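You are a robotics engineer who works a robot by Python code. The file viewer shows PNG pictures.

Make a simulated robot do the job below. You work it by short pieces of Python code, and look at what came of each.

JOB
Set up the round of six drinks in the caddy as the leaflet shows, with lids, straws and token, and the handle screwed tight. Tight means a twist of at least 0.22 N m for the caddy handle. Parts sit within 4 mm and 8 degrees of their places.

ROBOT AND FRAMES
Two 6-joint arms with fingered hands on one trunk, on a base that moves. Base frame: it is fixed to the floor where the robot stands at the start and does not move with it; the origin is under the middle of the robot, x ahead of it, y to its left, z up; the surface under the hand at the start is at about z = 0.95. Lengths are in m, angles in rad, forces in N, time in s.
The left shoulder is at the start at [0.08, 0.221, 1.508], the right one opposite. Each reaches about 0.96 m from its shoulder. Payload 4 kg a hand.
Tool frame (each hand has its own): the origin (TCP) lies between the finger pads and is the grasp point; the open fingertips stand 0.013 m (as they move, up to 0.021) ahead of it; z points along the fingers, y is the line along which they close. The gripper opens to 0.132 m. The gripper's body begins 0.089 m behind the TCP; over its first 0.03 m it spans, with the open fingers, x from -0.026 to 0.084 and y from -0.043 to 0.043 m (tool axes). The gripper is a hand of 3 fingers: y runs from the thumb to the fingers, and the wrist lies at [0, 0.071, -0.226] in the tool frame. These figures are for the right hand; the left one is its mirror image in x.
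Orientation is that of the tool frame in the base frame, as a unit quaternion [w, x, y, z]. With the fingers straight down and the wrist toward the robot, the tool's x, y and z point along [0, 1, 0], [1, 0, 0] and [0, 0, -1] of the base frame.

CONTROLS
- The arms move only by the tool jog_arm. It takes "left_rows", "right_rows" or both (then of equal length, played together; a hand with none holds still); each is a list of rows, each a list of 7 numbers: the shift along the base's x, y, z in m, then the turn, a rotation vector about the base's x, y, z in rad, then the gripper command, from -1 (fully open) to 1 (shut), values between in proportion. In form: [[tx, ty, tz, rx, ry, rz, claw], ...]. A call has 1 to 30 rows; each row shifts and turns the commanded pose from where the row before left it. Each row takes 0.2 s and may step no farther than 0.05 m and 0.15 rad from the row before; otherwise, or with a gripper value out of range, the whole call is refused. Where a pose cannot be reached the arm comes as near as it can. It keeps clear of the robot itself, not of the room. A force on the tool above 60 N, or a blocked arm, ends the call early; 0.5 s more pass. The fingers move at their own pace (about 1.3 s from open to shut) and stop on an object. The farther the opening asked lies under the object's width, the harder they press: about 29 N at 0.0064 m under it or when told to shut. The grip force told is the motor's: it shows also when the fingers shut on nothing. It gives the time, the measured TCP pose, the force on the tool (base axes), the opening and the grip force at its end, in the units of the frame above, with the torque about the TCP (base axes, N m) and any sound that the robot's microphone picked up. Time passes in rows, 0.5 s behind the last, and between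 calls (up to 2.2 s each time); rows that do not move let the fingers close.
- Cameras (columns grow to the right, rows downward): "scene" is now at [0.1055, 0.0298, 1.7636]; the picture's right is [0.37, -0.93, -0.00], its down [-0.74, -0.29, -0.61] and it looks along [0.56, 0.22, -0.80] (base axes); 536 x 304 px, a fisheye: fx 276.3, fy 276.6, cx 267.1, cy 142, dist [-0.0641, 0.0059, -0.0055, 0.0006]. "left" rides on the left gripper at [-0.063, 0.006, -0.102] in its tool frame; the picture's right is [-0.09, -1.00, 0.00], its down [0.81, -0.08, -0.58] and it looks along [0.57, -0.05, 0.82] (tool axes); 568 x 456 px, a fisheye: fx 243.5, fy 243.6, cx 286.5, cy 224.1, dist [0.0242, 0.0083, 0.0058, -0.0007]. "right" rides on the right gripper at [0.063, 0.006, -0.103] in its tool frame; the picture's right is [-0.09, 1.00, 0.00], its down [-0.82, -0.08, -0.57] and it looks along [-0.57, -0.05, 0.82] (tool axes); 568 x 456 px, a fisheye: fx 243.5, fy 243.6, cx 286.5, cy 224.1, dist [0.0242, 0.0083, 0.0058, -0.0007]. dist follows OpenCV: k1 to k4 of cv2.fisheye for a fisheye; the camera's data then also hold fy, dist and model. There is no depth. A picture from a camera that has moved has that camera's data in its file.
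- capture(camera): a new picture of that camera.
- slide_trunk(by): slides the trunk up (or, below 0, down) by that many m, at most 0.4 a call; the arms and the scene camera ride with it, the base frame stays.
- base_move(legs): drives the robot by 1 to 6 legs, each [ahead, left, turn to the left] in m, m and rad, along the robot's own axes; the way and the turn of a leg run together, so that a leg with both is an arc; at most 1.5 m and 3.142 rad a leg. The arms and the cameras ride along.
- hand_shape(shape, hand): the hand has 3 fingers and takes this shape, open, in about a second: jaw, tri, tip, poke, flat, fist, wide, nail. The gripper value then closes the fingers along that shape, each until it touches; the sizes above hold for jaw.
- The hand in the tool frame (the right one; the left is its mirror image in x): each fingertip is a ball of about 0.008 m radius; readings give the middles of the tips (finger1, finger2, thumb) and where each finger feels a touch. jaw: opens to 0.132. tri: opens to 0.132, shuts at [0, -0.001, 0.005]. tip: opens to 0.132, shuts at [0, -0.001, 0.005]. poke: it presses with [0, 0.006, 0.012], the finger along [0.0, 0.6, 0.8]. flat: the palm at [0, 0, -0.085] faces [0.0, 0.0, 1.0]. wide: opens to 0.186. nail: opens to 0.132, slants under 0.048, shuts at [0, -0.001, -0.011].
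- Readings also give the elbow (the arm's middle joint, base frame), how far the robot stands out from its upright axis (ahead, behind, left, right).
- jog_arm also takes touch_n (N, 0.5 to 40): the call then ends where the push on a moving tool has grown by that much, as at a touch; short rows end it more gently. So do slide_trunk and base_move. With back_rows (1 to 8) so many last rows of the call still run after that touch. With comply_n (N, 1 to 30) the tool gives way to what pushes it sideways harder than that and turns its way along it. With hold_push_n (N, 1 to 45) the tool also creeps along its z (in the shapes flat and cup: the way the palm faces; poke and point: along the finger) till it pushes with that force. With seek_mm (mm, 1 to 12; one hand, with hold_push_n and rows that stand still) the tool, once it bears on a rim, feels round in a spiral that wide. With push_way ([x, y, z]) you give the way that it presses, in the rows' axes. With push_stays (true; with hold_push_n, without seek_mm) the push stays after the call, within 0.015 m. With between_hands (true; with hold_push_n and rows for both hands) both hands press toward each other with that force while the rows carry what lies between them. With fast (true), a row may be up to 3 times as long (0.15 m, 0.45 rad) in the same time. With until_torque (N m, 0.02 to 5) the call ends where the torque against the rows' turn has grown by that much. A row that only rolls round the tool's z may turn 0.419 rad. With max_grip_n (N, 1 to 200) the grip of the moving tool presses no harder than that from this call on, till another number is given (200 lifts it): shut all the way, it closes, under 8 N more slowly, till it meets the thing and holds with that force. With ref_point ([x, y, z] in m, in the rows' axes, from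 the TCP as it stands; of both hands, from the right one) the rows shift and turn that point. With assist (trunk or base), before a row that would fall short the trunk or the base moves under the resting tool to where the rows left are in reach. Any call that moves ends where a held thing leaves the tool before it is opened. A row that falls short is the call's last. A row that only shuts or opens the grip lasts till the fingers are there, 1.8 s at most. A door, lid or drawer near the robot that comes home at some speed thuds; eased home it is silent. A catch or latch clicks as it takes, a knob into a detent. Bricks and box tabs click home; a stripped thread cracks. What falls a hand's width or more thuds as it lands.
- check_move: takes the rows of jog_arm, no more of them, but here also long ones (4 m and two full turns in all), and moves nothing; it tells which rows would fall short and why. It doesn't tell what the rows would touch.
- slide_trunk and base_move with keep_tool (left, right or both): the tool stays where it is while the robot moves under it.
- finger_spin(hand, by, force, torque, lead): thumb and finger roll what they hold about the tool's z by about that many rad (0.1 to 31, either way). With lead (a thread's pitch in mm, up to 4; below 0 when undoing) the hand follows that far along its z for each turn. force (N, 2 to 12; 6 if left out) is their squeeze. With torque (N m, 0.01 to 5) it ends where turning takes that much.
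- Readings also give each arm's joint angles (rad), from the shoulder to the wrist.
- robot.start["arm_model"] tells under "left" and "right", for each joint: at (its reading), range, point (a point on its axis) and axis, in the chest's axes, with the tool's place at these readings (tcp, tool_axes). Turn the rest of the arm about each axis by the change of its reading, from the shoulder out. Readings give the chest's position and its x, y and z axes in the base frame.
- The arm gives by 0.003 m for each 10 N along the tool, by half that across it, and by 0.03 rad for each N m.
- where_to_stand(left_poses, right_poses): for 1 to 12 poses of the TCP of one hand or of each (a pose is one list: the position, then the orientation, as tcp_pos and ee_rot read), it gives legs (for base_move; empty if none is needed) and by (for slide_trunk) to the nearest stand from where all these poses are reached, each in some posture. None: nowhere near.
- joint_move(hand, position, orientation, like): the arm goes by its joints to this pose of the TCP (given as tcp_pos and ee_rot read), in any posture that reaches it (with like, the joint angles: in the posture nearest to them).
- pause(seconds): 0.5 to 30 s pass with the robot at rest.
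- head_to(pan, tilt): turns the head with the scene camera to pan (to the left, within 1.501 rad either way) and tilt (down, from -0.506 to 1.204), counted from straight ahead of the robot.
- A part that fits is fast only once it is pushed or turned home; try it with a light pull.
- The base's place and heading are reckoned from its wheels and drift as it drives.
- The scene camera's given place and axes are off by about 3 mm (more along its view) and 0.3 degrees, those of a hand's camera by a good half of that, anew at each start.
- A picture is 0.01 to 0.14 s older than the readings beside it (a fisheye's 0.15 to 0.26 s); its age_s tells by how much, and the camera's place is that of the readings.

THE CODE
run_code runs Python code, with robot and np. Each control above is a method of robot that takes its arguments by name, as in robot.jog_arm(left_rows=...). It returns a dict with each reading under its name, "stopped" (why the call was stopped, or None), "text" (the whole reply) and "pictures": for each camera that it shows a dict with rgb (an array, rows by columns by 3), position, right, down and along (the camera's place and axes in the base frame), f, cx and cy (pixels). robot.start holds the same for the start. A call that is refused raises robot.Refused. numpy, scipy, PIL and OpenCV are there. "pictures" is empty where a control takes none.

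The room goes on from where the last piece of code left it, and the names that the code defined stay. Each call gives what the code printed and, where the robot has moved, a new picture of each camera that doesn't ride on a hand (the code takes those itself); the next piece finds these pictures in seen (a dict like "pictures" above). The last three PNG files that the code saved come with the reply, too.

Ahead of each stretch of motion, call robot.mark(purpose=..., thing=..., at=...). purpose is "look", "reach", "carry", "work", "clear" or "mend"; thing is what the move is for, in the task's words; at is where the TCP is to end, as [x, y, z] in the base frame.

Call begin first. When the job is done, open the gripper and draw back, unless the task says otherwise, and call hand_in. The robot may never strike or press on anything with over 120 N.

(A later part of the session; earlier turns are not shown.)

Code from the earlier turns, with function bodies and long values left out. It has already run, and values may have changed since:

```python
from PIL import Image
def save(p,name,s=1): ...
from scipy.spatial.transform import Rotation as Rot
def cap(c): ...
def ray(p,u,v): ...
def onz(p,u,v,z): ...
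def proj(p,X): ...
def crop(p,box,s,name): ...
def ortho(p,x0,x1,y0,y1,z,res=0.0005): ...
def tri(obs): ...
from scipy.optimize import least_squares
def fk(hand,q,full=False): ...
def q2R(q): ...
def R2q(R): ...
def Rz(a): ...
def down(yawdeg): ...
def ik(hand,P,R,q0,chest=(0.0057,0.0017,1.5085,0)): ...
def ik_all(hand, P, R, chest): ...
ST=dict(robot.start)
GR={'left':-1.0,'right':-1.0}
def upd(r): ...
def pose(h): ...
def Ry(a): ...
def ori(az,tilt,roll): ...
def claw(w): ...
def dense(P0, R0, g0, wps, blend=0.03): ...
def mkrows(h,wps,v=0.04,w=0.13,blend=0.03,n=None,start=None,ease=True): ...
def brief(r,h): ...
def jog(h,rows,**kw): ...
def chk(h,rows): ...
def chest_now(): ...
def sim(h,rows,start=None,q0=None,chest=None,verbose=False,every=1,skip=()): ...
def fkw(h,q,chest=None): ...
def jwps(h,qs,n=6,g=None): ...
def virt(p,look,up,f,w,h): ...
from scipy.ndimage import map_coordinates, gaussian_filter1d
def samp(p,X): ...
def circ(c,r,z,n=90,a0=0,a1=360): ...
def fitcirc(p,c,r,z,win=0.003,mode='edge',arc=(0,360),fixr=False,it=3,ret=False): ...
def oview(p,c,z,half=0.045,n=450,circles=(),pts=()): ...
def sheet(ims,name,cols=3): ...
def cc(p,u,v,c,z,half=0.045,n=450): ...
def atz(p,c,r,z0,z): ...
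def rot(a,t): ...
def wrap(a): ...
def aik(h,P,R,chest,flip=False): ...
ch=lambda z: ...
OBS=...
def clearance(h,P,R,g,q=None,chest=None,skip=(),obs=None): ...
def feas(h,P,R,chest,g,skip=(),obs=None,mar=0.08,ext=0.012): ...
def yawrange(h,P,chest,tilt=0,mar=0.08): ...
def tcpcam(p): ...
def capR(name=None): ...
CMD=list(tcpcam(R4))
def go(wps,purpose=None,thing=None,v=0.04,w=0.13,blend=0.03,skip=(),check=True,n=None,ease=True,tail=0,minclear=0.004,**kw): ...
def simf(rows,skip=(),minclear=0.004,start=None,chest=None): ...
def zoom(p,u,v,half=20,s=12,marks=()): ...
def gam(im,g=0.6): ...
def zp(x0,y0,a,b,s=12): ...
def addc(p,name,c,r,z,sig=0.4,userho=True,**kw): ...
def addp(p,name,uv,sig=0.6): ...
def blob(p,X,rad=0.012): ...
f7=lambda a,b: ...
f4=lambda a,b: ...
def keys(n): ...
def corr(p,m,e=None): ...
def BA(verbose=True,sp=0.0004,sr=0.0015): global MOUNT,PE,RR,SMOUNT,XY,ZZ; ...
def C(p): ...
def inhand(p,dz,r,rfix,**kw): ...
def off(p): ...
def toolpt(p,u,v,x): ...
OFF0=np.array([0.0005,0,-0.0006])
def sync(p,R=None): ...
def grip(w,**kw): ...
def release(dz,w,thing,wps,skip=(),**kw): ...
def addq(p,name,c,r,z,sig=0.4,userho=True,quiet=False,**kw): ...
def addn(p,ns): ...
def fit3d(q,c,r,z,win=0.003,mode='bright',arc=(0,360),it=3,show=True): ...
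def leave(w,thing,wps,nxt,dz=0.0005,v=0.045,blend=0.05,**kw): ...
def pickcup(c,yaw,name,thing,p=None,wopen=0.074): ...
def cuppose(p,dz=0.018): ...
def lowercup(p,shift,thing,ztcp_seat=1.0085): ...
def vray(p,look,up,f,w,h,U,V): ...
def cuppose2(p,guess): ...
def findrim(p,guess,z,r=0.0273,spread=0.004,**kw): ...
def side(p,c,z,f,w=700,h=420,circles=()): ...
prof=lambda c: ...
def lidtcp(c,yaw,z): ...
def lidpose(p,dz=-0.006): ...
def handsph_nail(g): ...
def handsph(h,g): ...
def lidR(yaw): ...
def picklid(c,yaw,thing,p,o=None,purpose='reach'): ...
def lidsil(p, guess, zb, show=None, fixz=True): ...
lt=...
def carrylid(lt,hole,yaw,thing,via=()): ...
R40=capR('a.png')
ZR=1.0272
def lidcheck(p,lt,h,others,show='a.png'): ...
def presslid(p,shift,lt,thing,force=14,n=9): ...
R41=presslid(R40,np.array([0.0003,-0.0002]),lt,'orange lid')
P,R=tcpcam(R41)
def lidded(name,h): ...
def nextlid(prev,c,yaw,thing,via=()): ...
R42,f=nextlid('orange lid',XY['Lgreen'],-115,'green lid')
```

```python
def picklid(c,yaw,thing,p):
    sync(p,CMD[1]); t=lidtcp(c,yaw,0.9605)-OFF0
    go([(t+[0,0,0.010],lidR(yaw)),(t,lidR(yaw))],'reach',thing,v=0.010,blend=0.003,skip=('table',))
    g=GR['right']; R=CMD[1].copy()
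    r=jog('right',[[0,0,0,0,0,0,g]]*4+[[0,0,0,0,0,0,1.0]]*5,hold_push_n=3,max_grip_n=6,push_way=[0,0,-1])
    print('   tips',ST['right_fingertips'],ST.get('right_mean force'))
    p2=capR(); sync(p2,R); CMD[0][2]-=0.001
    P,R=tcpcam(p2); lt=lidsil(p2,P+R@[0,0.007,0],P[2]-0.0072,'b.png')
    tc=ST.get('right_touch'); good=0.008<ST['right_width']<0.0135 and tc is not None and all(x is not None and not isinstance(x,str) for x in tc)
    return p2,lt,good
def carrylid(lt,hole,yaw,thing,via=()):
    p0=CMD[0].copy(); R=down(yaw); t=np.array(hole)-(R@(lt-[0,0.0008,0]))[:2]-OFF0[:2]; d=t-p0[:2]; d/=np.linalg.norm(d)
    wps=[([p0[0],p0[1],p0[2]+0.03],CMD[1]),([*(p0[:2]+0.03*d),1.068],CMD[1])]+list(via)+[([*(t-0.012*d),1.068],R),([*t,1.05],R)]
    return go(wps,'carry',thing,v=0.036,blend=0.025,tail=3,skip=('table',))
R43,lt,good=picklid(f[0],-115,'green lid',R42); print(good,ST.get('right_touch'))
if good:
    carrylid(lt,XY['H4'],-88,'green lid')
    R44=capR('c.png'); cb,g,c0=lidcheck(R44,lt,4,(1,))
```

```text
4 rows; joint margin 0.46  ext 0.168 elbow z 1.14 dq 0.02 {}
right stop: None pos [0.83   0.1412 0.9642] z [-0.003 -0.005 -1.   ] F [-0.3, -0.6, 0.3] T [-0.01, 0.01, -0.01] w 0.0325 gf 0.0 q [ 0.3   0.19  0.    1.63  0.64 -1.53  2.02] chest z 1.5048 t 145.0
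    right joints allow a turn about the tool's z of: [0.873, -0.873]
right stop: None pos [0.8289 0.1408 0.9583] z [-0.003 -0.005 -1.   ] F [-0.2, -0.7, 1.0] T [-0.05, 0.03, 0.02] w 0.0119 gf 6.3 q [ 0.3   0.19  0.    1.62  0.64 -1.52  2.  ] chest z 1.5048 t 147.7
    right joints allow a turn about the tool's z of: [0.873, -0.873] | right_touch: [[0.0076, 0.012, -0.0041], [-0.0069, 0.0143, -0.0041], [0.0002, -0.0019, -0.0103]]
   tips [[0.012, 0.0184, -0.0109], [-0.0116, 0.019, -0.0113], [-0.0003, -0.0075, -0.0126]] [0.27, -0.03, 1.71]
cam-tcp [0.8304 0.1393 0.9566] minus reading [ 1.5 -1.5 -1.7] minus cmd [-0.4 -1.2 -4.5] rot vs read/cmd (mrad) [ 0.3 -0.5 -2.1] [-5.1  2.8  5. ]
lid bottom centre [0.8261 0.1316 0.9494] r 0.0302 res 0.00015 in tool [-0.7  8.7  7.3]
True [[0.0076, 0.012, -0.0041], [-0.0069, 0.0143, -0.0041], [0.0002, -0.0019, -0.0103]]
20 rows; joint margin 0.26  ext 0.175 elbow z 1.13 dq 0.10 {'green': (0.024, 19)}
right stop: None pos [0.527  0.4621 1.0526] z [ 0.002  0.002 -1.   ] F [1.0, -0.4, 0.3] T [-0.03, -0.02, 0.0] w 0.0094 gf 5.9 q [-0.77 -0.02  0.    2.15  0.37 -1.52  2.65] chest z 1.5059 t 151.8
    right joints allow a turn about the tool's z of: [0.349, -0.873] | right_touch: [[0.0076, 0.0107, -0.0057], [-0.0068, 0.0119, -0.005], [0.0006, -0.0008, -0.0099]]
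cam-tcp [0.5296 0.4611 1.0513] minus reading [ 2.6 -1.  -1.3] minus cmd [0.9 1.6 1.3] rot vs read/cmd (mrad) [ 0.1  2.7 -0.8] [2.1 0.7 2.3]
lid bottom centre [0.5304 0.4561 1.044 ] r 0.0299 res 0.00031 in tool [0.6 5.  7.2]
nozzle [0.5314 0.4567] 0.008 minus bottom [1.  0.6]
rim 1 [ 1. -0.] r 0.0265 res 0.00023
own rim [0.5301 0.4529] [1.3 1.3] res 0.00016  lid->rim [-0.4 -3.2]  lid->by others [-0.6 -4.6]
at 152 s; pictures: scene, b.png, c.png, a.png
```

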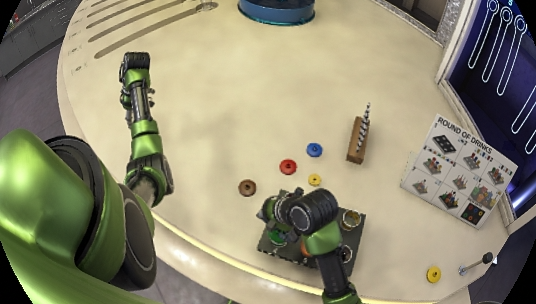

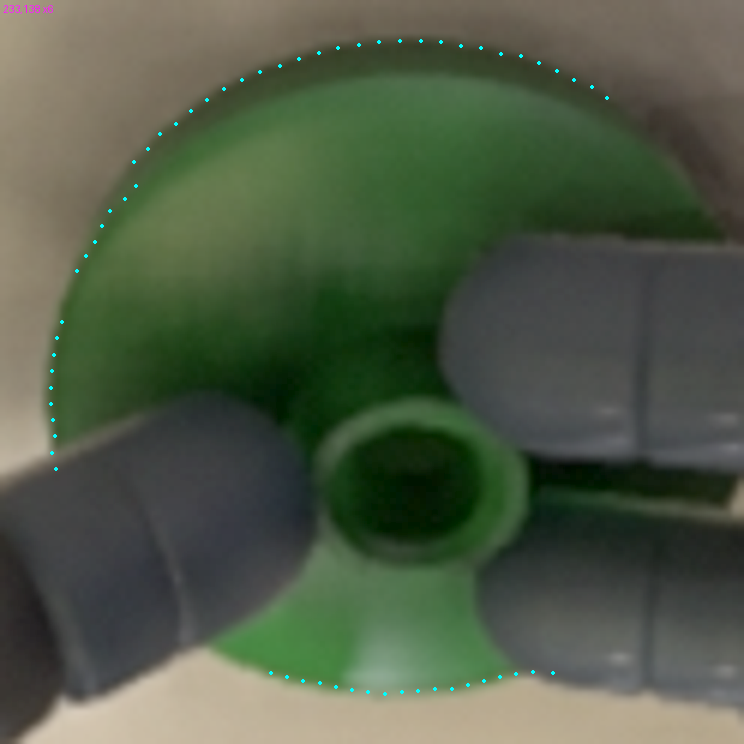

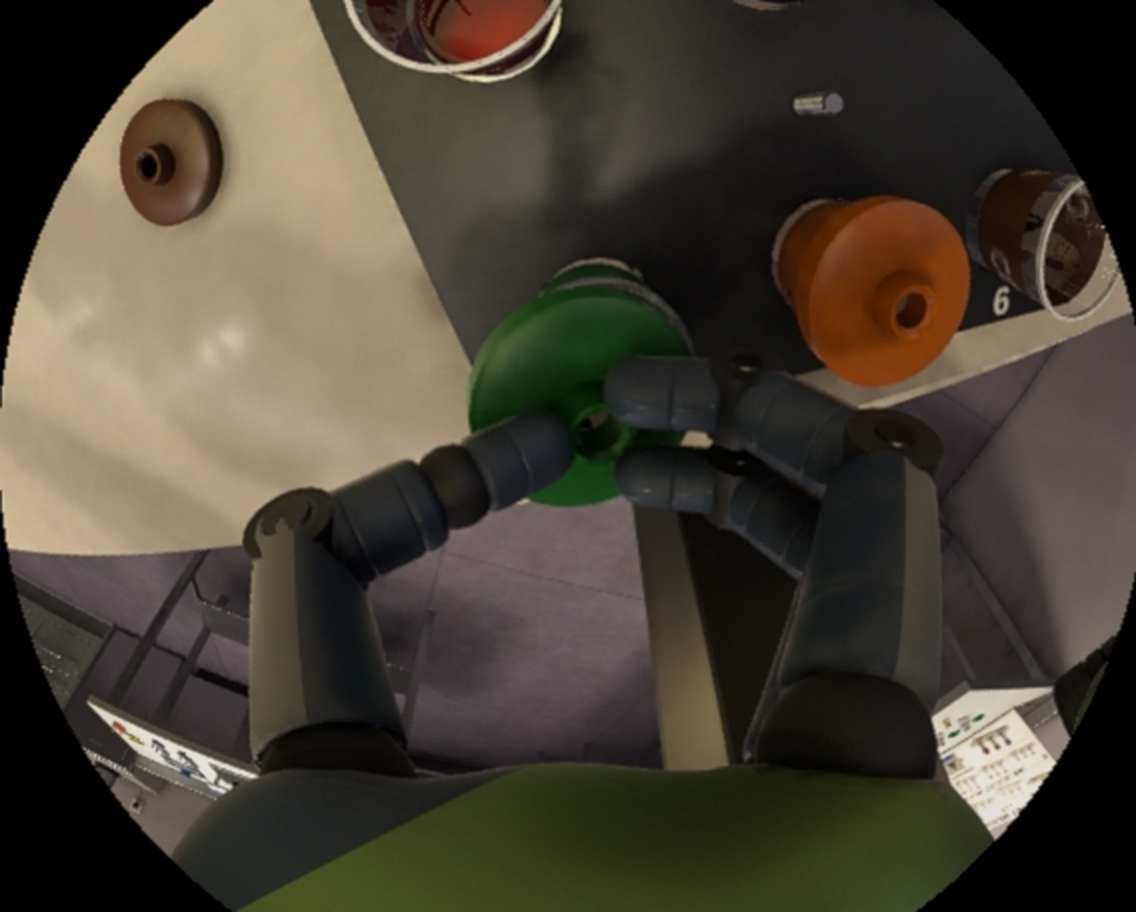

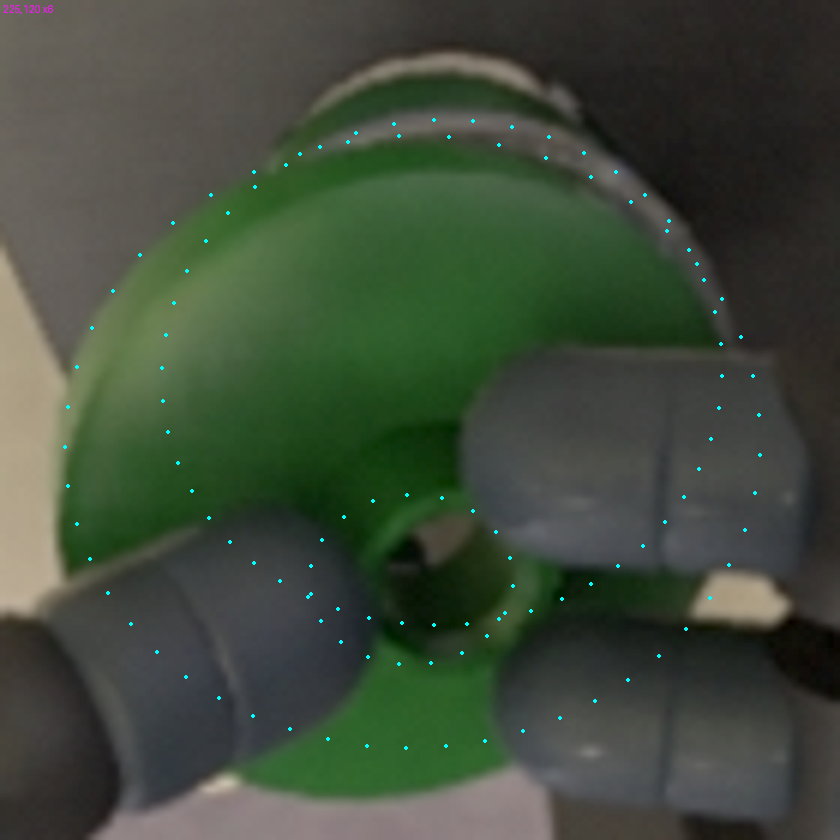

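```python
def lidfit(p,lt,show='a.png',noz=None):
    q=C(p); P,R=tcpcam(p); o=q['position']
    # nozzle ring
    best=None; zt=P[2]-lt[2]+0.018
    for dy in (0.005,0.0065,0.008,0.0095):
        for dx in (-0.001,0.0005):
            f=fitcirc(q,P+R@[dx,dy,-0.011],0.0077,zt,win=0.0012,mode='bright',it=4,fixr=True)
            if best is None or f[2]<best[2]: best=f
    nuv=proj(q,[*best[0],zt]) if noz is None else np.array(noz)
    x=np.r_[P+R@lt,0,0]; a=np.radians(np.arange(0,360,3)); ax=np.arctan2(R[1,0],R[0,0]); sg=1
    dirs=np.cos(a)[:,None]*R[:,0]+np.sin(a)[:,None]*R[:,1]; dirs[:,2]=0; dirs/=np.linalg.norm(dirs,axis=1)[:,None]; at=np.degrees(wrap(a))
    ok=((at>-100)&(at<45))|(at>162)|(at<-148)
    x[:2]=(x[:2]+best[0])/2
    for it in range(4):
        M=Rot.from_rotvec([x[3],x[4],0]).as_matrix(); ol=M.T@(o-x[:3]); near=dirs@ol>0.0302; zz=np.where(near,0.0003,0.0066); w=0.0035 if it<2 else 0.0015
        rs=np.linspace(0.0302-w,0.0302+w,41); L=dirs[:,None,:]*rs[None,:,None]; L[...,2]=zz[:,None]; X=L@M.T+x[:3]
        I=samp(q,X); J=I/(I.sum(-1,keepdims=True)+30); g=np.linalg.norm(np.gradient(gaussian_filter1d(J,1.5,axis=1),axis=1),axis=-1)
        E=X[np.arange(len(a)),g[:,2:-2].argmax(1)+2]; D=E-o
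        def f(y):
            M=Rot.from_rotvec([y[3],y[4],0]).as_matrix(); ol=M.T@(o-y[:3]); Dl=D@M; Q=ol+Dl*((zz-ol[2])/Dl[:,2])[:,None]
            top=y[:3]+M@[0,0,0.018]; e=(proj(q,top)-nuv)*0.00045
            return np.r_[(np.linalg.norm(Q[:,:2],axis=1)-0.0302)[ok],np.repeat(e,12),np.repeat((top[2]-zt)*0.3,6)]
        x=least_squares(f,x,loss='cauchy',f_scale=0.0002,x_scale=[1e-3]*3+[0.03]*2).x
    M=Rot.from_rotvec([x[3],x[4],0]).as_matrix(); n=M[:,2]; t=R.T@(x[:3]-P)
    print('lid bottom',x[:3].round(4),'in tool',(t*1e3).round(1),'lean deg',np.degrees(n[:2]).round(1),'lean in tool',np.degrees(R.T@n)[:2].round(1),'res %.5f'%np.median(np.abs(f(x)[:ok.sum()])),'noz res %.5f'%best[2])
    mk=np.concatenate([proj(q,circ((0,0),r_,z_,k)@M.T+x[:3]) for r_,z_,k in((0.0302,0.0003,50),(0.0302,0.0066,50),(0.0077,0.018,20))])
    im=gam(zoom(q,295,190,70,6,marks=mk),0.7)
    if show: im.save(show)
    return x[:3],n,t,im
ims=[]
for p,l in ((R43,lt),(R44,lt),(R40,np.array([0,0.0065,0.0072]))):
    cb,n,t,im=lidfit(p,l,None); ims.append(im.resize((600,600)))
sheet(ims,'a.png')
```

```text
lid bottom [0.8261 0.1317 0.9493] in tool [-0.7  8.6  7.4] lean deg [0.5 0.2] lean in tool [ 0.3 -0.1] res 0.00016 noz res 0.00006
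lid bottom [0.5316 0.4554 1.0458] in tool [1.8 5.7 5.4] lean deg [-6.5  2.8] lean in tool [-6.4 -3.2] res 0.00028 noz res 0.00021
lid bottom [0.5517 0.3635 1.0395] in tool [-0.3  5.7  7.5] lean deg [-0.  -4.3] lean in tool [0.7 4.3] res 0.00024 noz res 0.00011
at 152 s; pictures: a.png
```

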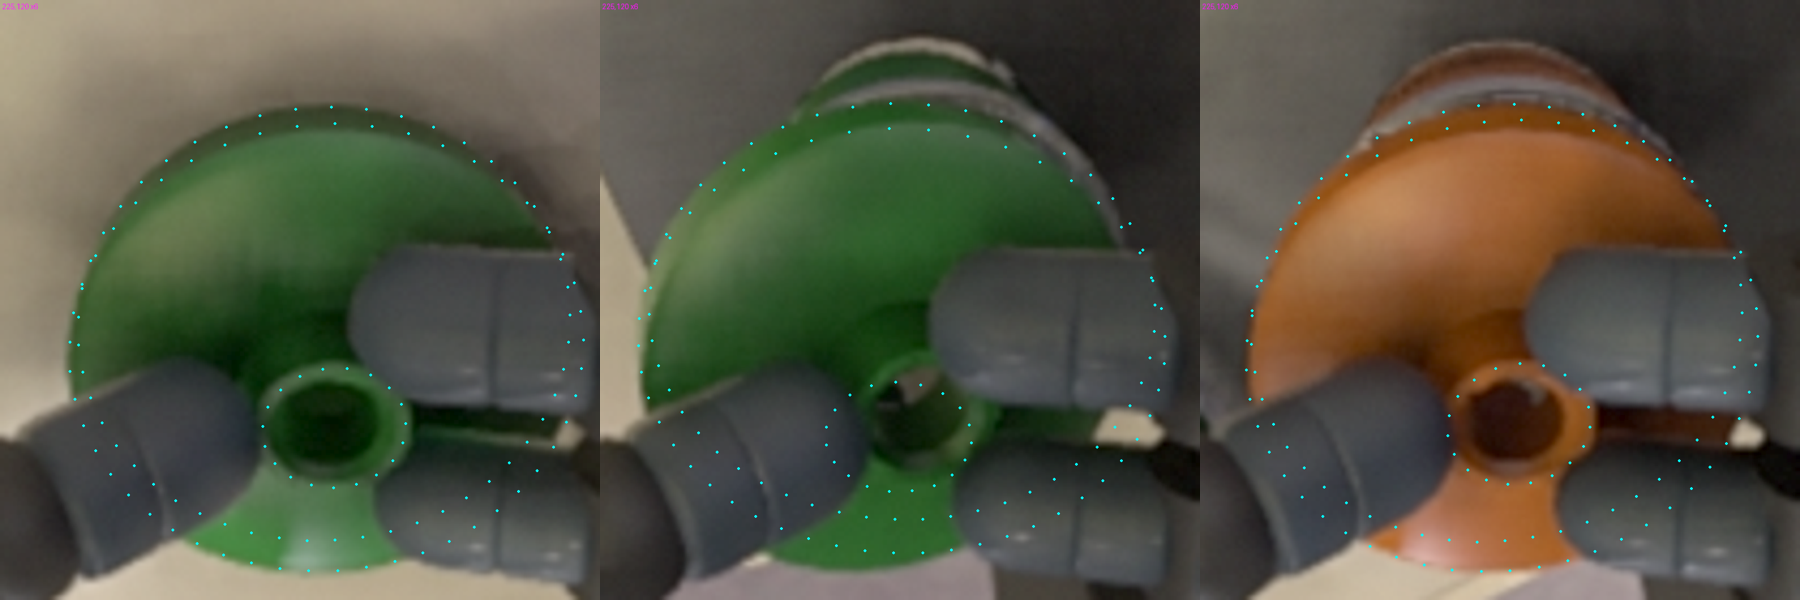

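```python
cb,n,t,im=lidfit(R44,np.array([0,0.004,0.008]),'a.png',noz=(301.6,215.6))
Image.fromarray((255*(np.array(zoom(R44,301,215,28,14,marks=[(301.6,215.6)]))/255.)**0.45).astype(np.uint8)).save('b.png')
q=C(R44); f=fitcirc(q,XY['H5'],0.0077,1.040,win=0.002,mode='bright'); print(f,XY['H5'],[atz(q,f[0],f[1],1.04,z) for z in (1.039,1.041,1.042)])
```

```text
lid bottom [0.5296 0.4575 1.042 ] in tool [-0.2  3.6  9.2] lean deg [  1.5 -15.2] lean in tool [ 0.9 15.1] res 0.00035 noz res 0.00020
(array([0.5535, 0.3638]), np.float64(0.0065558419748979945), np.float64(0.00018320863310053882)) [0.5524 0.3626] [(array([0.5531, 0.363 ]), np.float64(0.006613291502179048)), (array([0.5538, 0.3647]), np.float64(0.006498392447616954)), (array([0.5541, 0.3655]), np.float64(0.006440942920335901))]
at 152 s; pictures: a.png, b.png
```

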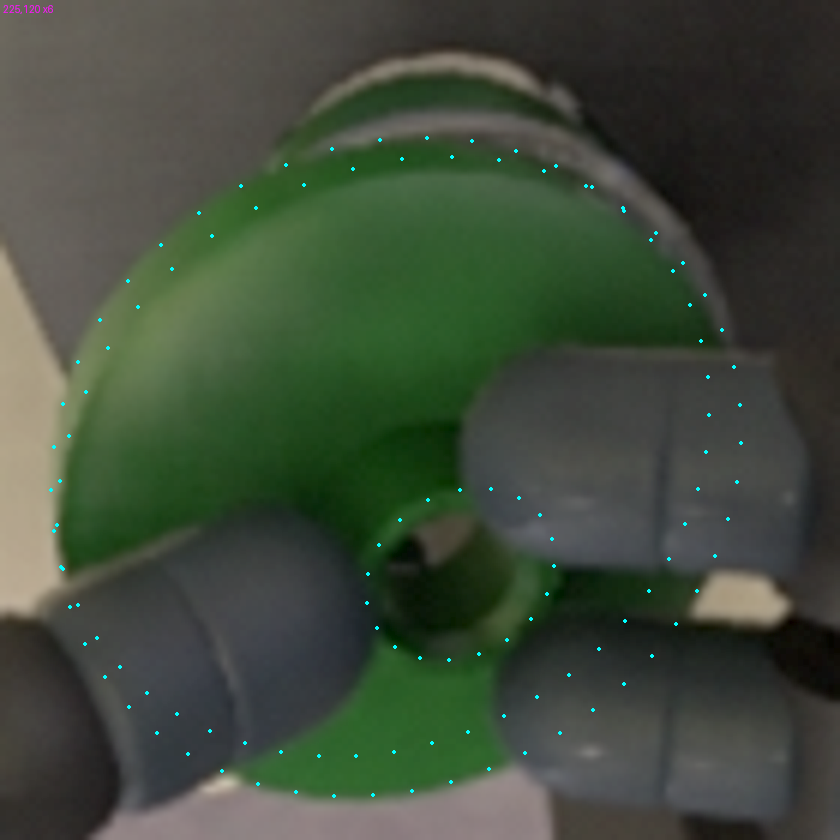

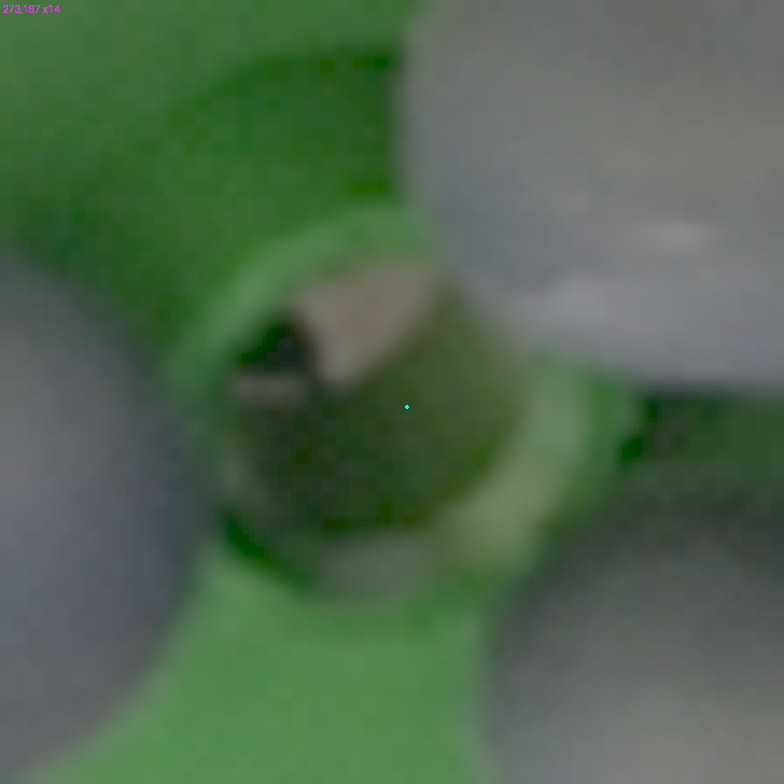

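```python
def levellid(p,cb,n,target,thing,z=1.038,frac=1.0,purpose='carry'):
    P,R=tcpcam(p); rv=Rot.align_vectors([[0,0,1]],[n])[0].as_rotvec()*frac; Q=Rot.from_rotvec(rv).as_matrix()
    Pn=np.r_[target,z]+Q@(P-cb)
    return go([(Pn-off(p),Q@CMD[1])],purpose,thing,v=0.01,w=0.07,tail=2,skip=('green','red','blue','yellow','cola'))
levellid(R44,cb,n,np.array([0.5299,0.4524]),'green lid',z=1.039)
R45=capR('b.png')
def lidfit(p,lt,show='a.png',noz=None,n0=(0,0,1)):
    q=C(p); P,R=tcpcam(p); o=q['position']; n0=np.array(n0,float); top0=P+R@lt+0.018*n0; zt=top0[2]
    best=None
    for dy in (-0.0015,0,0.0015):
        for dx in (-0.001,0.0005):
            f=fitcirc(q,top0+R@[dx,dy,0],0.0077,zt,win=0.001,mode='bright',it=3,fixr=True)
            if np.linalg.norm(f[0]-top0[:2])<0.0028 and (best is None or f[2]<best[2]): best=f
    nuv=proj(q,[*best[0],zt]) if noz is None else np.array(noz)
    x=np.r_[P+R@lt,-n0[1],n0[0]]; a=np.radians(np.arange(0,360,3))
    dirs=np.cos(a)[:,None]*R[:,0]+np.sin(a)[:,None]*R[:,1]; dirs[:,2]=0; dirs/=np.linalg.norm(dirs,axis=1)[:,None]; at=np.degrees(wrap(a))
    ok=((at>-100)&(at<45))|(at>162)|(at<-148)
    for it in range(4):
        M=Rot.from_rotvec([x[3],x[4],0]).as_matrix(); ol=M.T@(o-x[:3]); near=dirs@ol>0.0302; zz=np.where(near,0.0003,0.0066); w=0.003 if it<2 else 0.0015
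        rs=np.linspace(0.0302-w,0.0302+w,41); L=dirs[:,None,:]*rs[None,:,None]; L[...,2]=zz[:,None]; X=L@M.T+x[:3]
        I=samp(q,X); J=I/(I.sum(-1,keepdims=True)+30); g=np.linalg.norm(np.gradient(gaussian_filter1d(J,1.5,axis=1),axis=1),axis=-1)
        E=X[np.arange(len(a)),g[:,2:-2].argmax(1)+2]; D=E-o
        def f(y):
            M=Rot.from_rotvec([y[3],y[4],0]).as_matrix(); ol=M.T@(o-y[:3]); Dl=D@M; Q=ol+Dl*((zz-ol[2])/Dl[:,2])[:,None]
            top=y[:3]+M@[0,0,0.018]; e=(proj(q,top)-nuv)*0.00045
            return np.r_[(np.linalg.norm(Q[:,:2],axis=1)-0.0302)[ok],np.repeat(e,12),np.repeat((top[2]-zt)*0.3,6)]
        x=least_squares(f,x,loss='cauchy',f_scale=0.0002,x_scale=[1e-3]*3+[0.03]*2).x
    M=Rot.from_rotvec([x[3],x[4],0]).as_matrix(); n=M[:,2]; t=R.T@(x[:3]-P)
    print('lid bottom',x[:3].round(4),'in tool',(t*1e3).round(1),'lean deg',np.degrees(n[:2]).round(1),'lean in tool',np.degrees(R.T@n)[:2].round(1),'res %.5f'%np.median(np.abs(f(x)[:ok.sum()])),'noz px',nuv.round(1))
    mk=np.concatenate([proj(q,circ((0,0),r_,z_,k)@M.T+x[:3]) for r_,z_,k in((0.0302,0.0003,50),(0.0302,0.0066,50),(0.0077,0.018,20))])
    im=gam(zoom(q,295,190,70,6,marks=mk),0.6)
    if show: im.save(show)
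    return x[:3],n,t,im
cb,n,t2,im=lidfit(R45,t,'a.png',noz=(301.6,215.6))
def ownrim(p,h,c0=None):
    q=C(p); P,R=tcpcam(p); ax=np.degrees(np.arctan2(R[1,0],R[0,0])); c0=XY['H%d'%h] if c0 is None else c0
    g=fitcirc(q,c0,0.0272,ZR,win=0.002,mode='bright',arc=(ax-50,ax+45),fixr=True); print('own rim',g[0].round(4),((g[0]-XY['H%d'%h])*1e3).round(1),'res %.5f'%g[2]); return g[0]
ownrim(R45,4)
for p in (R44,R45): print(fitcirc(C(p),XY['H5'],0.0302,1.0285,win=0.003,mode='chroma',arc=(170,340),fixr=True), fitcirc(C(p),XY['H4'],0.0235,0.982,win=0.002,arc=(-35,35),fixr=True))
```

```text
8 rows; joint margin 0.28  ext 0.271 elbow z 1.13 dq 0.05 {}
right stop: None pos [0.528  0.4589 1.0493] z [ 0.025 -0.269 -0.963] F [0.3, 0.0, 0.9] T [0.0, 0.0, 0.03] w 0.0084 gf 6.7 q [-0.86  0.11  0.    2.02  0.19 -1.74  2.71] chest z 1.5059 t 153.5
    right joints allow a turn about the tool's z of: [0.349, -0.698] | right_touch: [[0.0068, 0.011, -0.0046], [-0.007, 0.0124, -0.004], [0.0001, -0.0022, -0.0089]]
cam-tcp [0.5289 0.4587 1.0476] minus reading [ 0.9 -0.2 -1.7] minus cmd [0.1 2.  1.9] rot vs read/cmd (mrad) [0.7 0.2 1. ] [-3.2  2.3  2.1]
lid bottom [0.5291 0.4526 1.04  ] in tool [-0.2  3.8  8.9] lean deg [1.  1.1] lean in tool [ 1.9 14.4] res 0.00023 noz px [301.6 215.6]
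own rim [0.5292 0.4525] [0.4 0.9] res 0.00009
(array([0.5541, 0.3614]), 0.0302, np.float64(0.0003453561135590838)) (array([0.5293, 0.451 ]), 0.0235, np.float64(0.0001029754668817797))
(array([0.5529, 0.3594]), 0.0302, np.float64(0.0005607512611120902)) (array([0.5278, 0.4509]), 0.0235, np.float64(0.00011398562028791526))
at 154 s; pictures: scene, b.png, a.png
```

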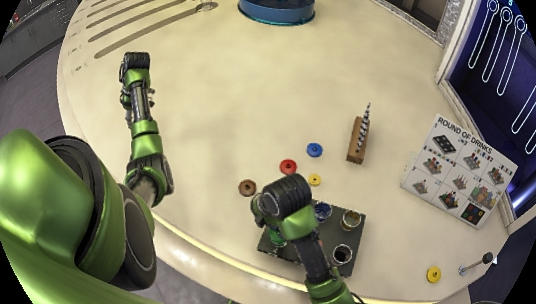

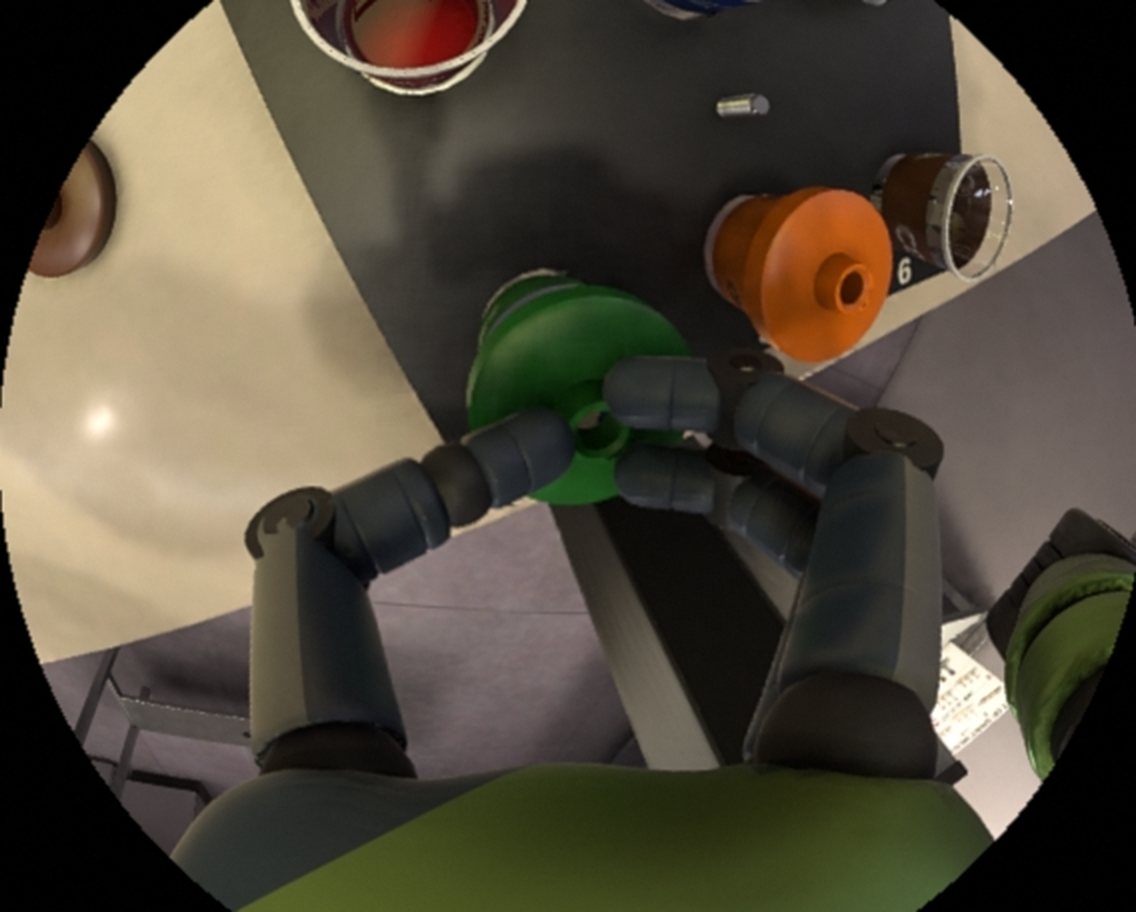

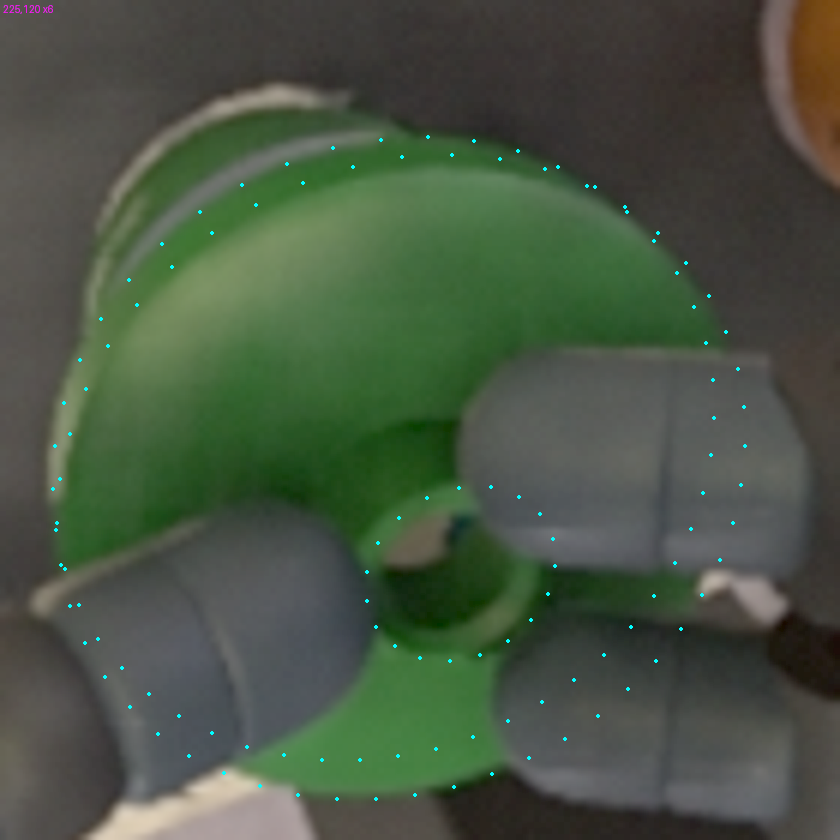

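```python
def presslid(p,shift,zb,thing,force=14,n=9):
    R=CMD[1].copy(); t=CMD[0]+np.r_[shift,1.030-zb]
    go([([t[0],t[1],CMD[0][2]-0.003],R),(t,R)],'carry',thing,v=0.004,blend=0.001,check=False)
    robot.mark(purpose='work',thing=thing,at=[float(t[0]),float(t[1]),float(t[2]-0.008)])
    r=jog('right',[[0,0,0,0,0,0,GR['right']]]*n,hold_push_n=force,push_way=[0,0,-1]); print('   tips',ST['right_fingertips'],'mean',ST.get('right_mean force'))
    p2=capR(); sync(p2,R); CMD[0][2]-=0.0045*ST['right_force'][2]/10; return p2,('snap' in r['text'])
R46,snap=presslid(R45,np.array([0.0,-0.0004]),cb[2],'green lid'); save(R46,'a.png',2); print(snap)
```

```text
right stop: None pos [0.5275 0.4585 1.0376] z [ 0.025 -0.267 -0.963] F [-0.2, -0.6, -0.1] T [-0.02, 0.01, 0.03] w 0.0084 gf 5.6 q [-0.86  0.09  0.    2.    0.19 -1.71  2.7 ] chest z 1.5059 t 154.9
    right joints allow a turn about the tool's z of: [0.349, -0.698] | right_touch: [[0.0071, 0.011, -0.0036], [-0.0061, 0.0121, -0.0032], [0.0002, -0.0024, -0.0084]]
right stop: None pos [0.5276 0.4591 1.0283] z [ 0.027 -0.267 -0.963] F [0.2, -1.2, 14.2] T [-0.07, 0.0, -0.03] w 0.0104 gf 6.0 q [-0.86  0.09  0.    1.99  0.19 -1.68  2.7 ] chest z 1.5053 t 156.8
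    right joints allow a turn about the tool's z of: [0.349, -0.698] | heard: snap | right_touch: [[0.0064, 0.0117, -0.0056], [-0.0072, 0.0139, -0.0049], [-0.0007, -0.0016, -0.0087]]
   tips [[0.0122, 0.0177, -0.0124], [-0.0116, 0.0188, -0.0106], [-0.0004, -0.0056, -0.0144]] mean [-0.63, -0.42, 9.6]
cam-tcp [0.5289 0.458  1.0267] minus reading [ 1.3 -1.1 -1.6] minus cmd [ 0.1  1.8 -8.9] rot vs read/cmd (mrad) [ 1.7 -1.1 -0.1] [-0.1 -0.9  1.3]
True
at 157 s; pictures: scene, a.png
```

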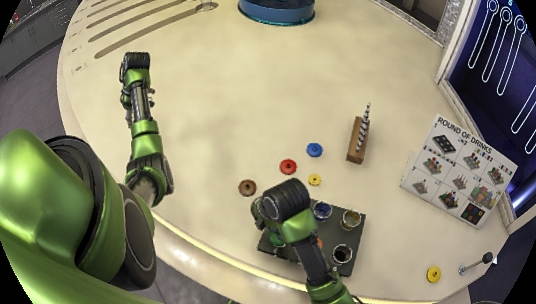

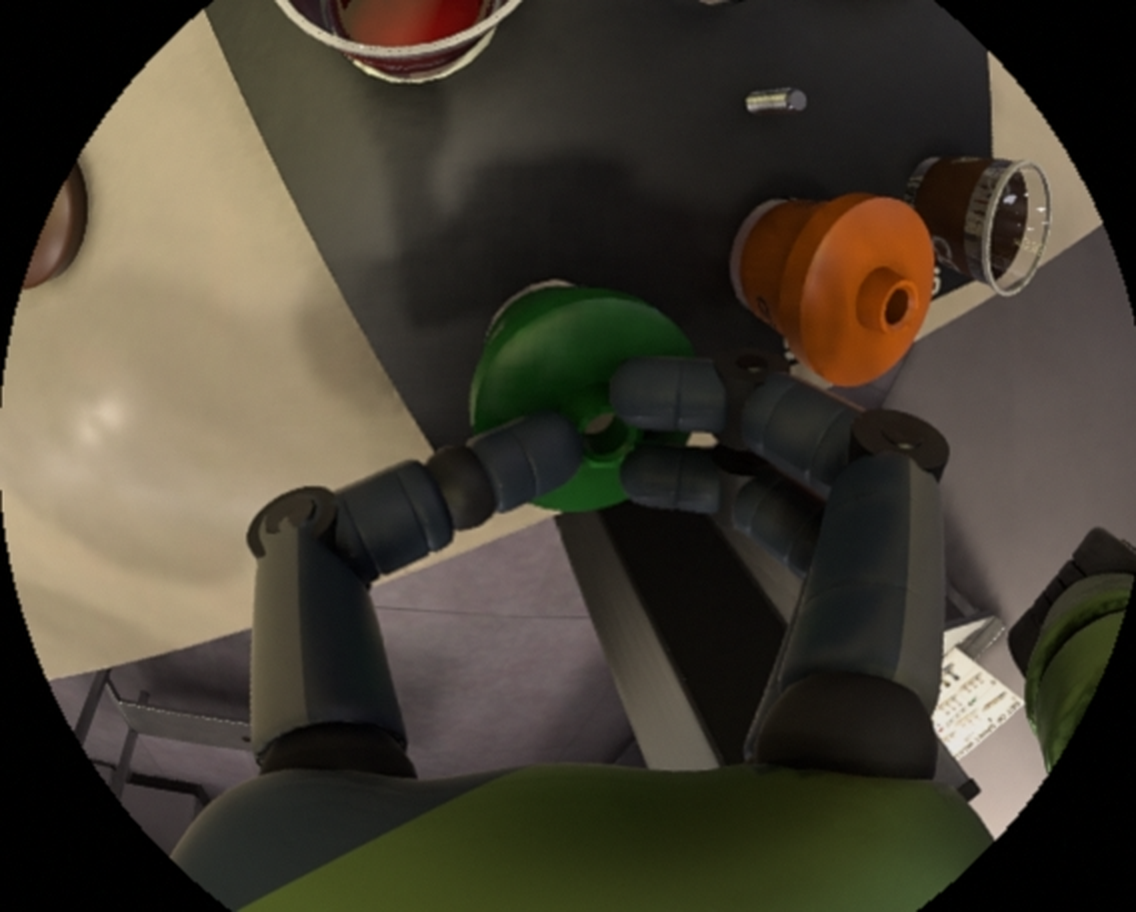

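```python
def lidR(yaw): return down(yaw)@Rot.from_rotvec([np.radians(-3.5),0,0]).as_matrix()
def nextlid(prev,c,yaw,thing,via=(),zt=0.985):
    p0=CMD[0].copy(); t=lidtcp(c,yaw,zt)-OFF0; d=t[:2]-p0[:2]; L=np.linalg.norm(d); d/=L; R0_=CMD[1].copy()
    wps=[([p0[0],p0[1],1.062],R0_)]+list(via)+[([*(t[:2]-0.045*d),max(1.06,zt+0.03)],lidR(yaw)),([t[0],t[1],zt+0.025],lidR(yaw)),(t,lidR(yaw))]
    GRs=GR['right']; GR['right']=claw(0.03); p1=p0+[0,0,0.009]; ok=simf(mkrows('right',wps,start=(p1,R0_)),minclear=-0.004,start=(p1,R0_),skip=('table',)); GR['right']=GRs
    if not ok: print('NOT RUN'); return None,None
    robot.mark(purpose='clear',thing=prev,at=[float(p0[0]),float(p0[1]),1.06])
    jog('right',[[0,0,0.005,0,0,0,GRs],[0,0,0.002,0,0,0,claw(0.03)],[0,0,0.002,0,0,0,claw(0.03)]]); CMD[0]=p1
    go(wps,'reach',thing,v=0.042,blend=0.025,check=False,tail=2)
    p=capR('a.png'); return p,findlid(p,c)
def findlid(p,c):
    q=C(p); best=None
    for dx in (-0.004,0,0.004):
        for dy in (-0.004,0,0.004):
            f=fitcirc(q,np.array(c)+[dx,dy],0.030,0.956,win=0.003,mode='chroma',it=3)
            if abs(f[1]-0.030)<0.001 and (best is None or f[2]<best[2]): best=f
    print('lid',best,fitcirc(q,best[0],0.0077,0.968,win=0.0012,mode='bright'))
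    return best
lidded('green',4)
R47,f=nextlid('green lid',XY['Lbrown'],-75,'brown lid')
```

```text
9 rows; joint margin 0.27  ext 0.081 elbow z 1.14 dq 0.17 {'green': (0.012, 0), 'green_n': (0.016, 0)}
right stop: None pos [0.5277 0.4576 1.0346] z [ 0.027 -0.267 -0.963] F [-0.2, -0.1, 2.2] T [0.0, 0.01, -0.02] w 0.0293 gf 0.0 q [-0.86  0.09  0.    2.    0.19 -1.7   2.7 ] chest z 1.5055 t 158.0
    right joints allow a turn about the tool's z of: [0.349, -0.698] | right_touch: [-, -, [-0.0022, -0.0173, -0.003]]
right stop: None pos [0.62   0.6466 0.9882] z [ 0.012 -0.061 -0.998] F [0.0, -0.5, 0.2] T [0.0, -0.04, 0.03] w 0.0295 gf 0.0 q [-0.8   0.53  0.    1.21  0.46 -1.29  2.33] chest z 1.5051 t 160.3
    right joints allow a turn about the tool's z of: [0.524, -1.396]
cam-tcp [0.621  0.6452 0.9873] minus reading [ 1.  -1.4 -0.9] minus cmd [ 0.1 -1.5  1.7] rot vs read/cmd (mrad) [-1.  -1.7 -0.3] [-2.9  2.1  0.6]
lid (array([0.6226, 0.6414]), np.float64(0.029403334735392746), np.float64(0.000164689084392107)) (array([0.6231, 0.6414]), np.float64(0.0074371455633913605), np.float64(6.376825746254658e-05))
at 160 s; pictures: scene, a.png
```

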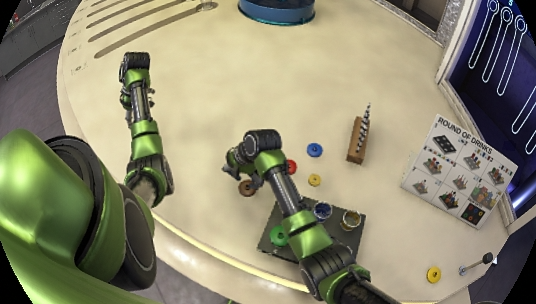

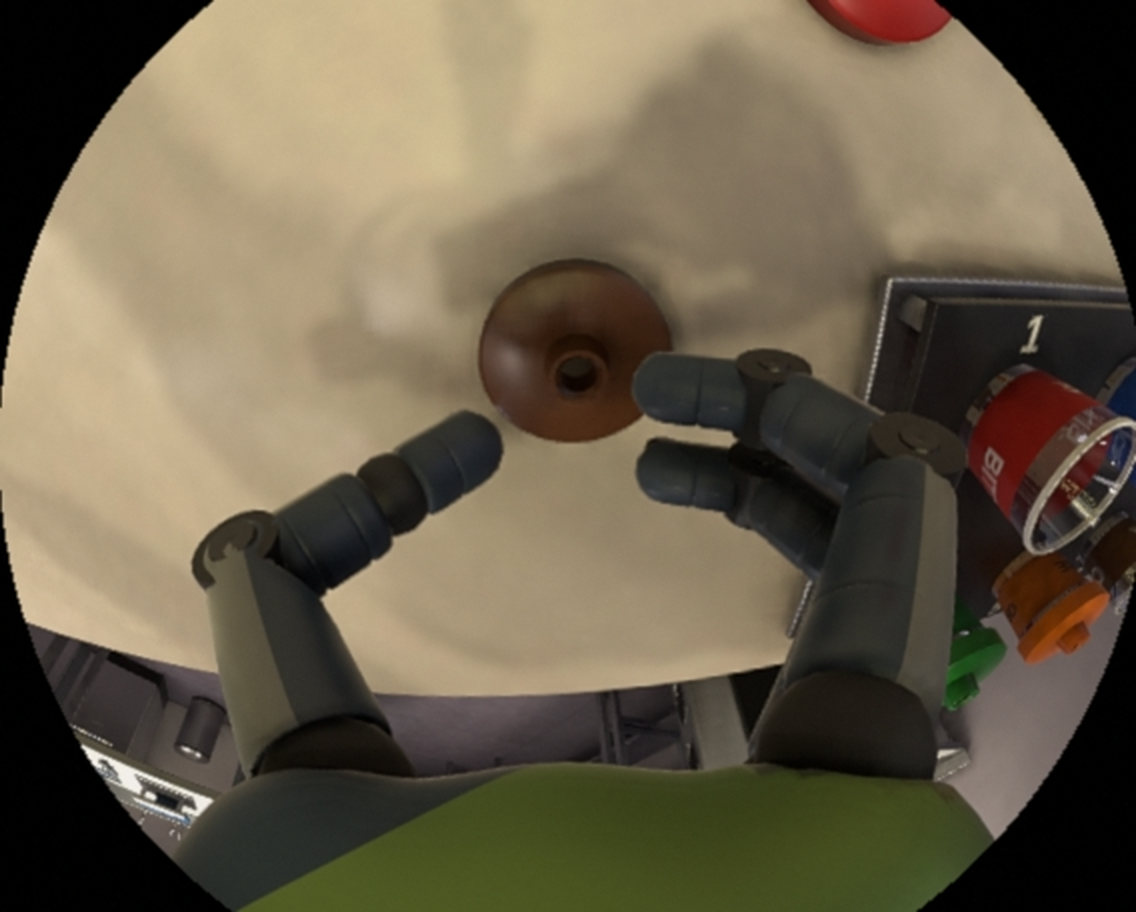

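```python
def picklid(c,yaw,thing,p):
    sync(p,CMD[1]); t=lidtcp(c,yaw,0.9600)-OFF0
    go([(t+[0,0,0.010],lidR(yaw)),(t,lidR(yaw))],'reach',thing,v=0.010,blend=0.003,skip=('table',))
    g=GR['right']; R=CMD[1].copy()
    r=jog('right',[[0,0,0,0,0,0,g]]*4+[[0,0,0,0,0,0,1.0]]*6,hold_push_n=3,max_grip_n=4.2,push_way=[0,0,-1])
    print('   tips',ST['right_fingertips'],ST.get('right_mean force'))
    p2=capR(); sync(p2,R); CMD[0][2]-=0.001
    P,R=tcpcam(p2); lt=lidsil(p2,P+R@[0,0.007,0],P[2]-0.0070)
    tc=ST.get('right_touch'); good=0.008<ST['right_width']<0.0135 and tc is not None and all(x is not None and not isinstance(x,str) for x in tc)
    return p2,lt,good
def carrylid(lt,hole,yaw,thing,via=()):
    p0=CMD[0].copy(); R=lidR(yaw); t=np.array(hole)-(R@(lt-[0,0.0012,0]))[:2]-OFF0[:2]; d=t-p0[:2]; d/=np.linalg.norm(d)
    wps=[([p0[0],p0[1],p0[2]+0.03],CMD[1]),([*(p0[:2]+0.03*d),1.07],CMD[1])]+list(via)+[([*(t-0.012*d),1.07],R),([*t,1.05],R)]
    return go(wps,'carry',thing,v=0.036,blend=0.025,tail=3,skip=('table',))
R48,lt,good=picklid(f[0],-75,'brown lid',R47); print(good)
if good:
    carrylid(lt,XY['H6'],-112,'brown lid')
    R49=capR('c.png'); cb,n,t,im=lidfit(R49,lt-[0,0.001,0]); ownrim(R49,6)
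    for i in (2,3): g=findrim(R49,XY['H%d'%i],ZR,spread=0.002); print(i,((g[0]-XY['H%d'%i])*1e3).round(1),g[1:])
```

```text
5 rows; joint margin 0.69  ext 0.073 elbow z 1.20 dq 0.02 {}
right stop: None pos [0.6211 0.6451 0.9616] z [ 0.012 -0.061 -0.998] F [-0.4, 0.0, 1.5] T [0.03, 0.0, 0.02] w 0.0295 gf 0.1 q [-0.8   0.52  0.    1.14  0.47 -1.22  2.29] chest z 1.5051 t 161.6
    right joints allow a turn about the tool's z of: [0.524, -1.222] | right_touch: [-, -, [0.0008, -0.024, -0.0014]]
right stop: None pos [0.6216 0.6451 0.9581] z [ 0.014 -0.061 -0.998] F [-0.9, 0.0, 1.9] T [-0.05, -0.01, -0.03] w 0.0094 gf 4.3 q [-0.8   0.52  0.    1.13  0.47 -1.21  2.29] chest z 1.5051 t 165.0
    right joints allow a turn about the tool's z of: [0.524, -1.222] | right_touch: [[0.0072, 0.0104, -0.0038], [-0.007, 0.0125, -0.0042], [0.0013, -0.0029, -0.0093]]
   tips [[0.0121, 0.0156, -0.0102], [-0.0122, 0.0188, -0.0121], [-0.0002, -0.0085, -0.013]] [0.23, 0.12, 2.09]
cam-tcp [0.6219 0.6463 0.9583] minus reading [0.3 1.2 0.2] minus cmd [ 0.8  1.3 -2.3] rot vs read/cmd (mrad) [-0.  -0.1 -1. ] [-1.7  1.7 -2. ]
lid bottom centre [0.6224 0.6399 0.9513] r 0.0300 res 0.00014 in tool [-1.2  5.9  7.4]
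True
18 rows; joint margin 0.15  ext 0.078 elbow z 1.13 dq 0.14 {'cola': (0.023, 14)}
right stop: None pos [0.5799 0.2781 1.0511] z [-0.024 -0.052 -0.998] F [-1.0, 0.3, 0.4] T [-0.02, -0.01, 0.0] w 0.0093 gf 4.2 q [-0.29 -0.3   0.    2.41  0.37 -1.58  2.6 ] chest z 1.5047 t 168.7
    right joints allow a turn about the tool's z of: [0.349, -0.698] | right_touch: [[0.0071, 0.0087, -0.0053], [-0.0069, 0.0121, -0.006], [-0.0005, -0.0039, -0.0097]]
cam-tcp [0.5816 0.279  1.0502] minus reading [ 1.7  0.9 -0.9] minus cmd [1.6 0.5 0.2] rot vs read/cmd (mrad) [ 0.7 -1.4 -2.4] [5.  0.3 0.8]
lid bottom [0.5786 0.2738 1.0431] in tool [-0.9  5.5  7.4] lean deg [-0.1 -2.2] lean in tool [0.6 5.3] res 0.00024 noz px [299.5 220.1]
own rim [0.5797 0.2738] [ 2.1 -0.4] res 0.00009
2 [1. 1.] (np.float64(0.02677097499584758), np.float64(5.946002238707039e-05))
3 [1.5 0.5] (np.float64(0.026834233389590526), np.float64(6.509817613325336e-05))
at 169 s; pictures: scene, c.png, a.png
```

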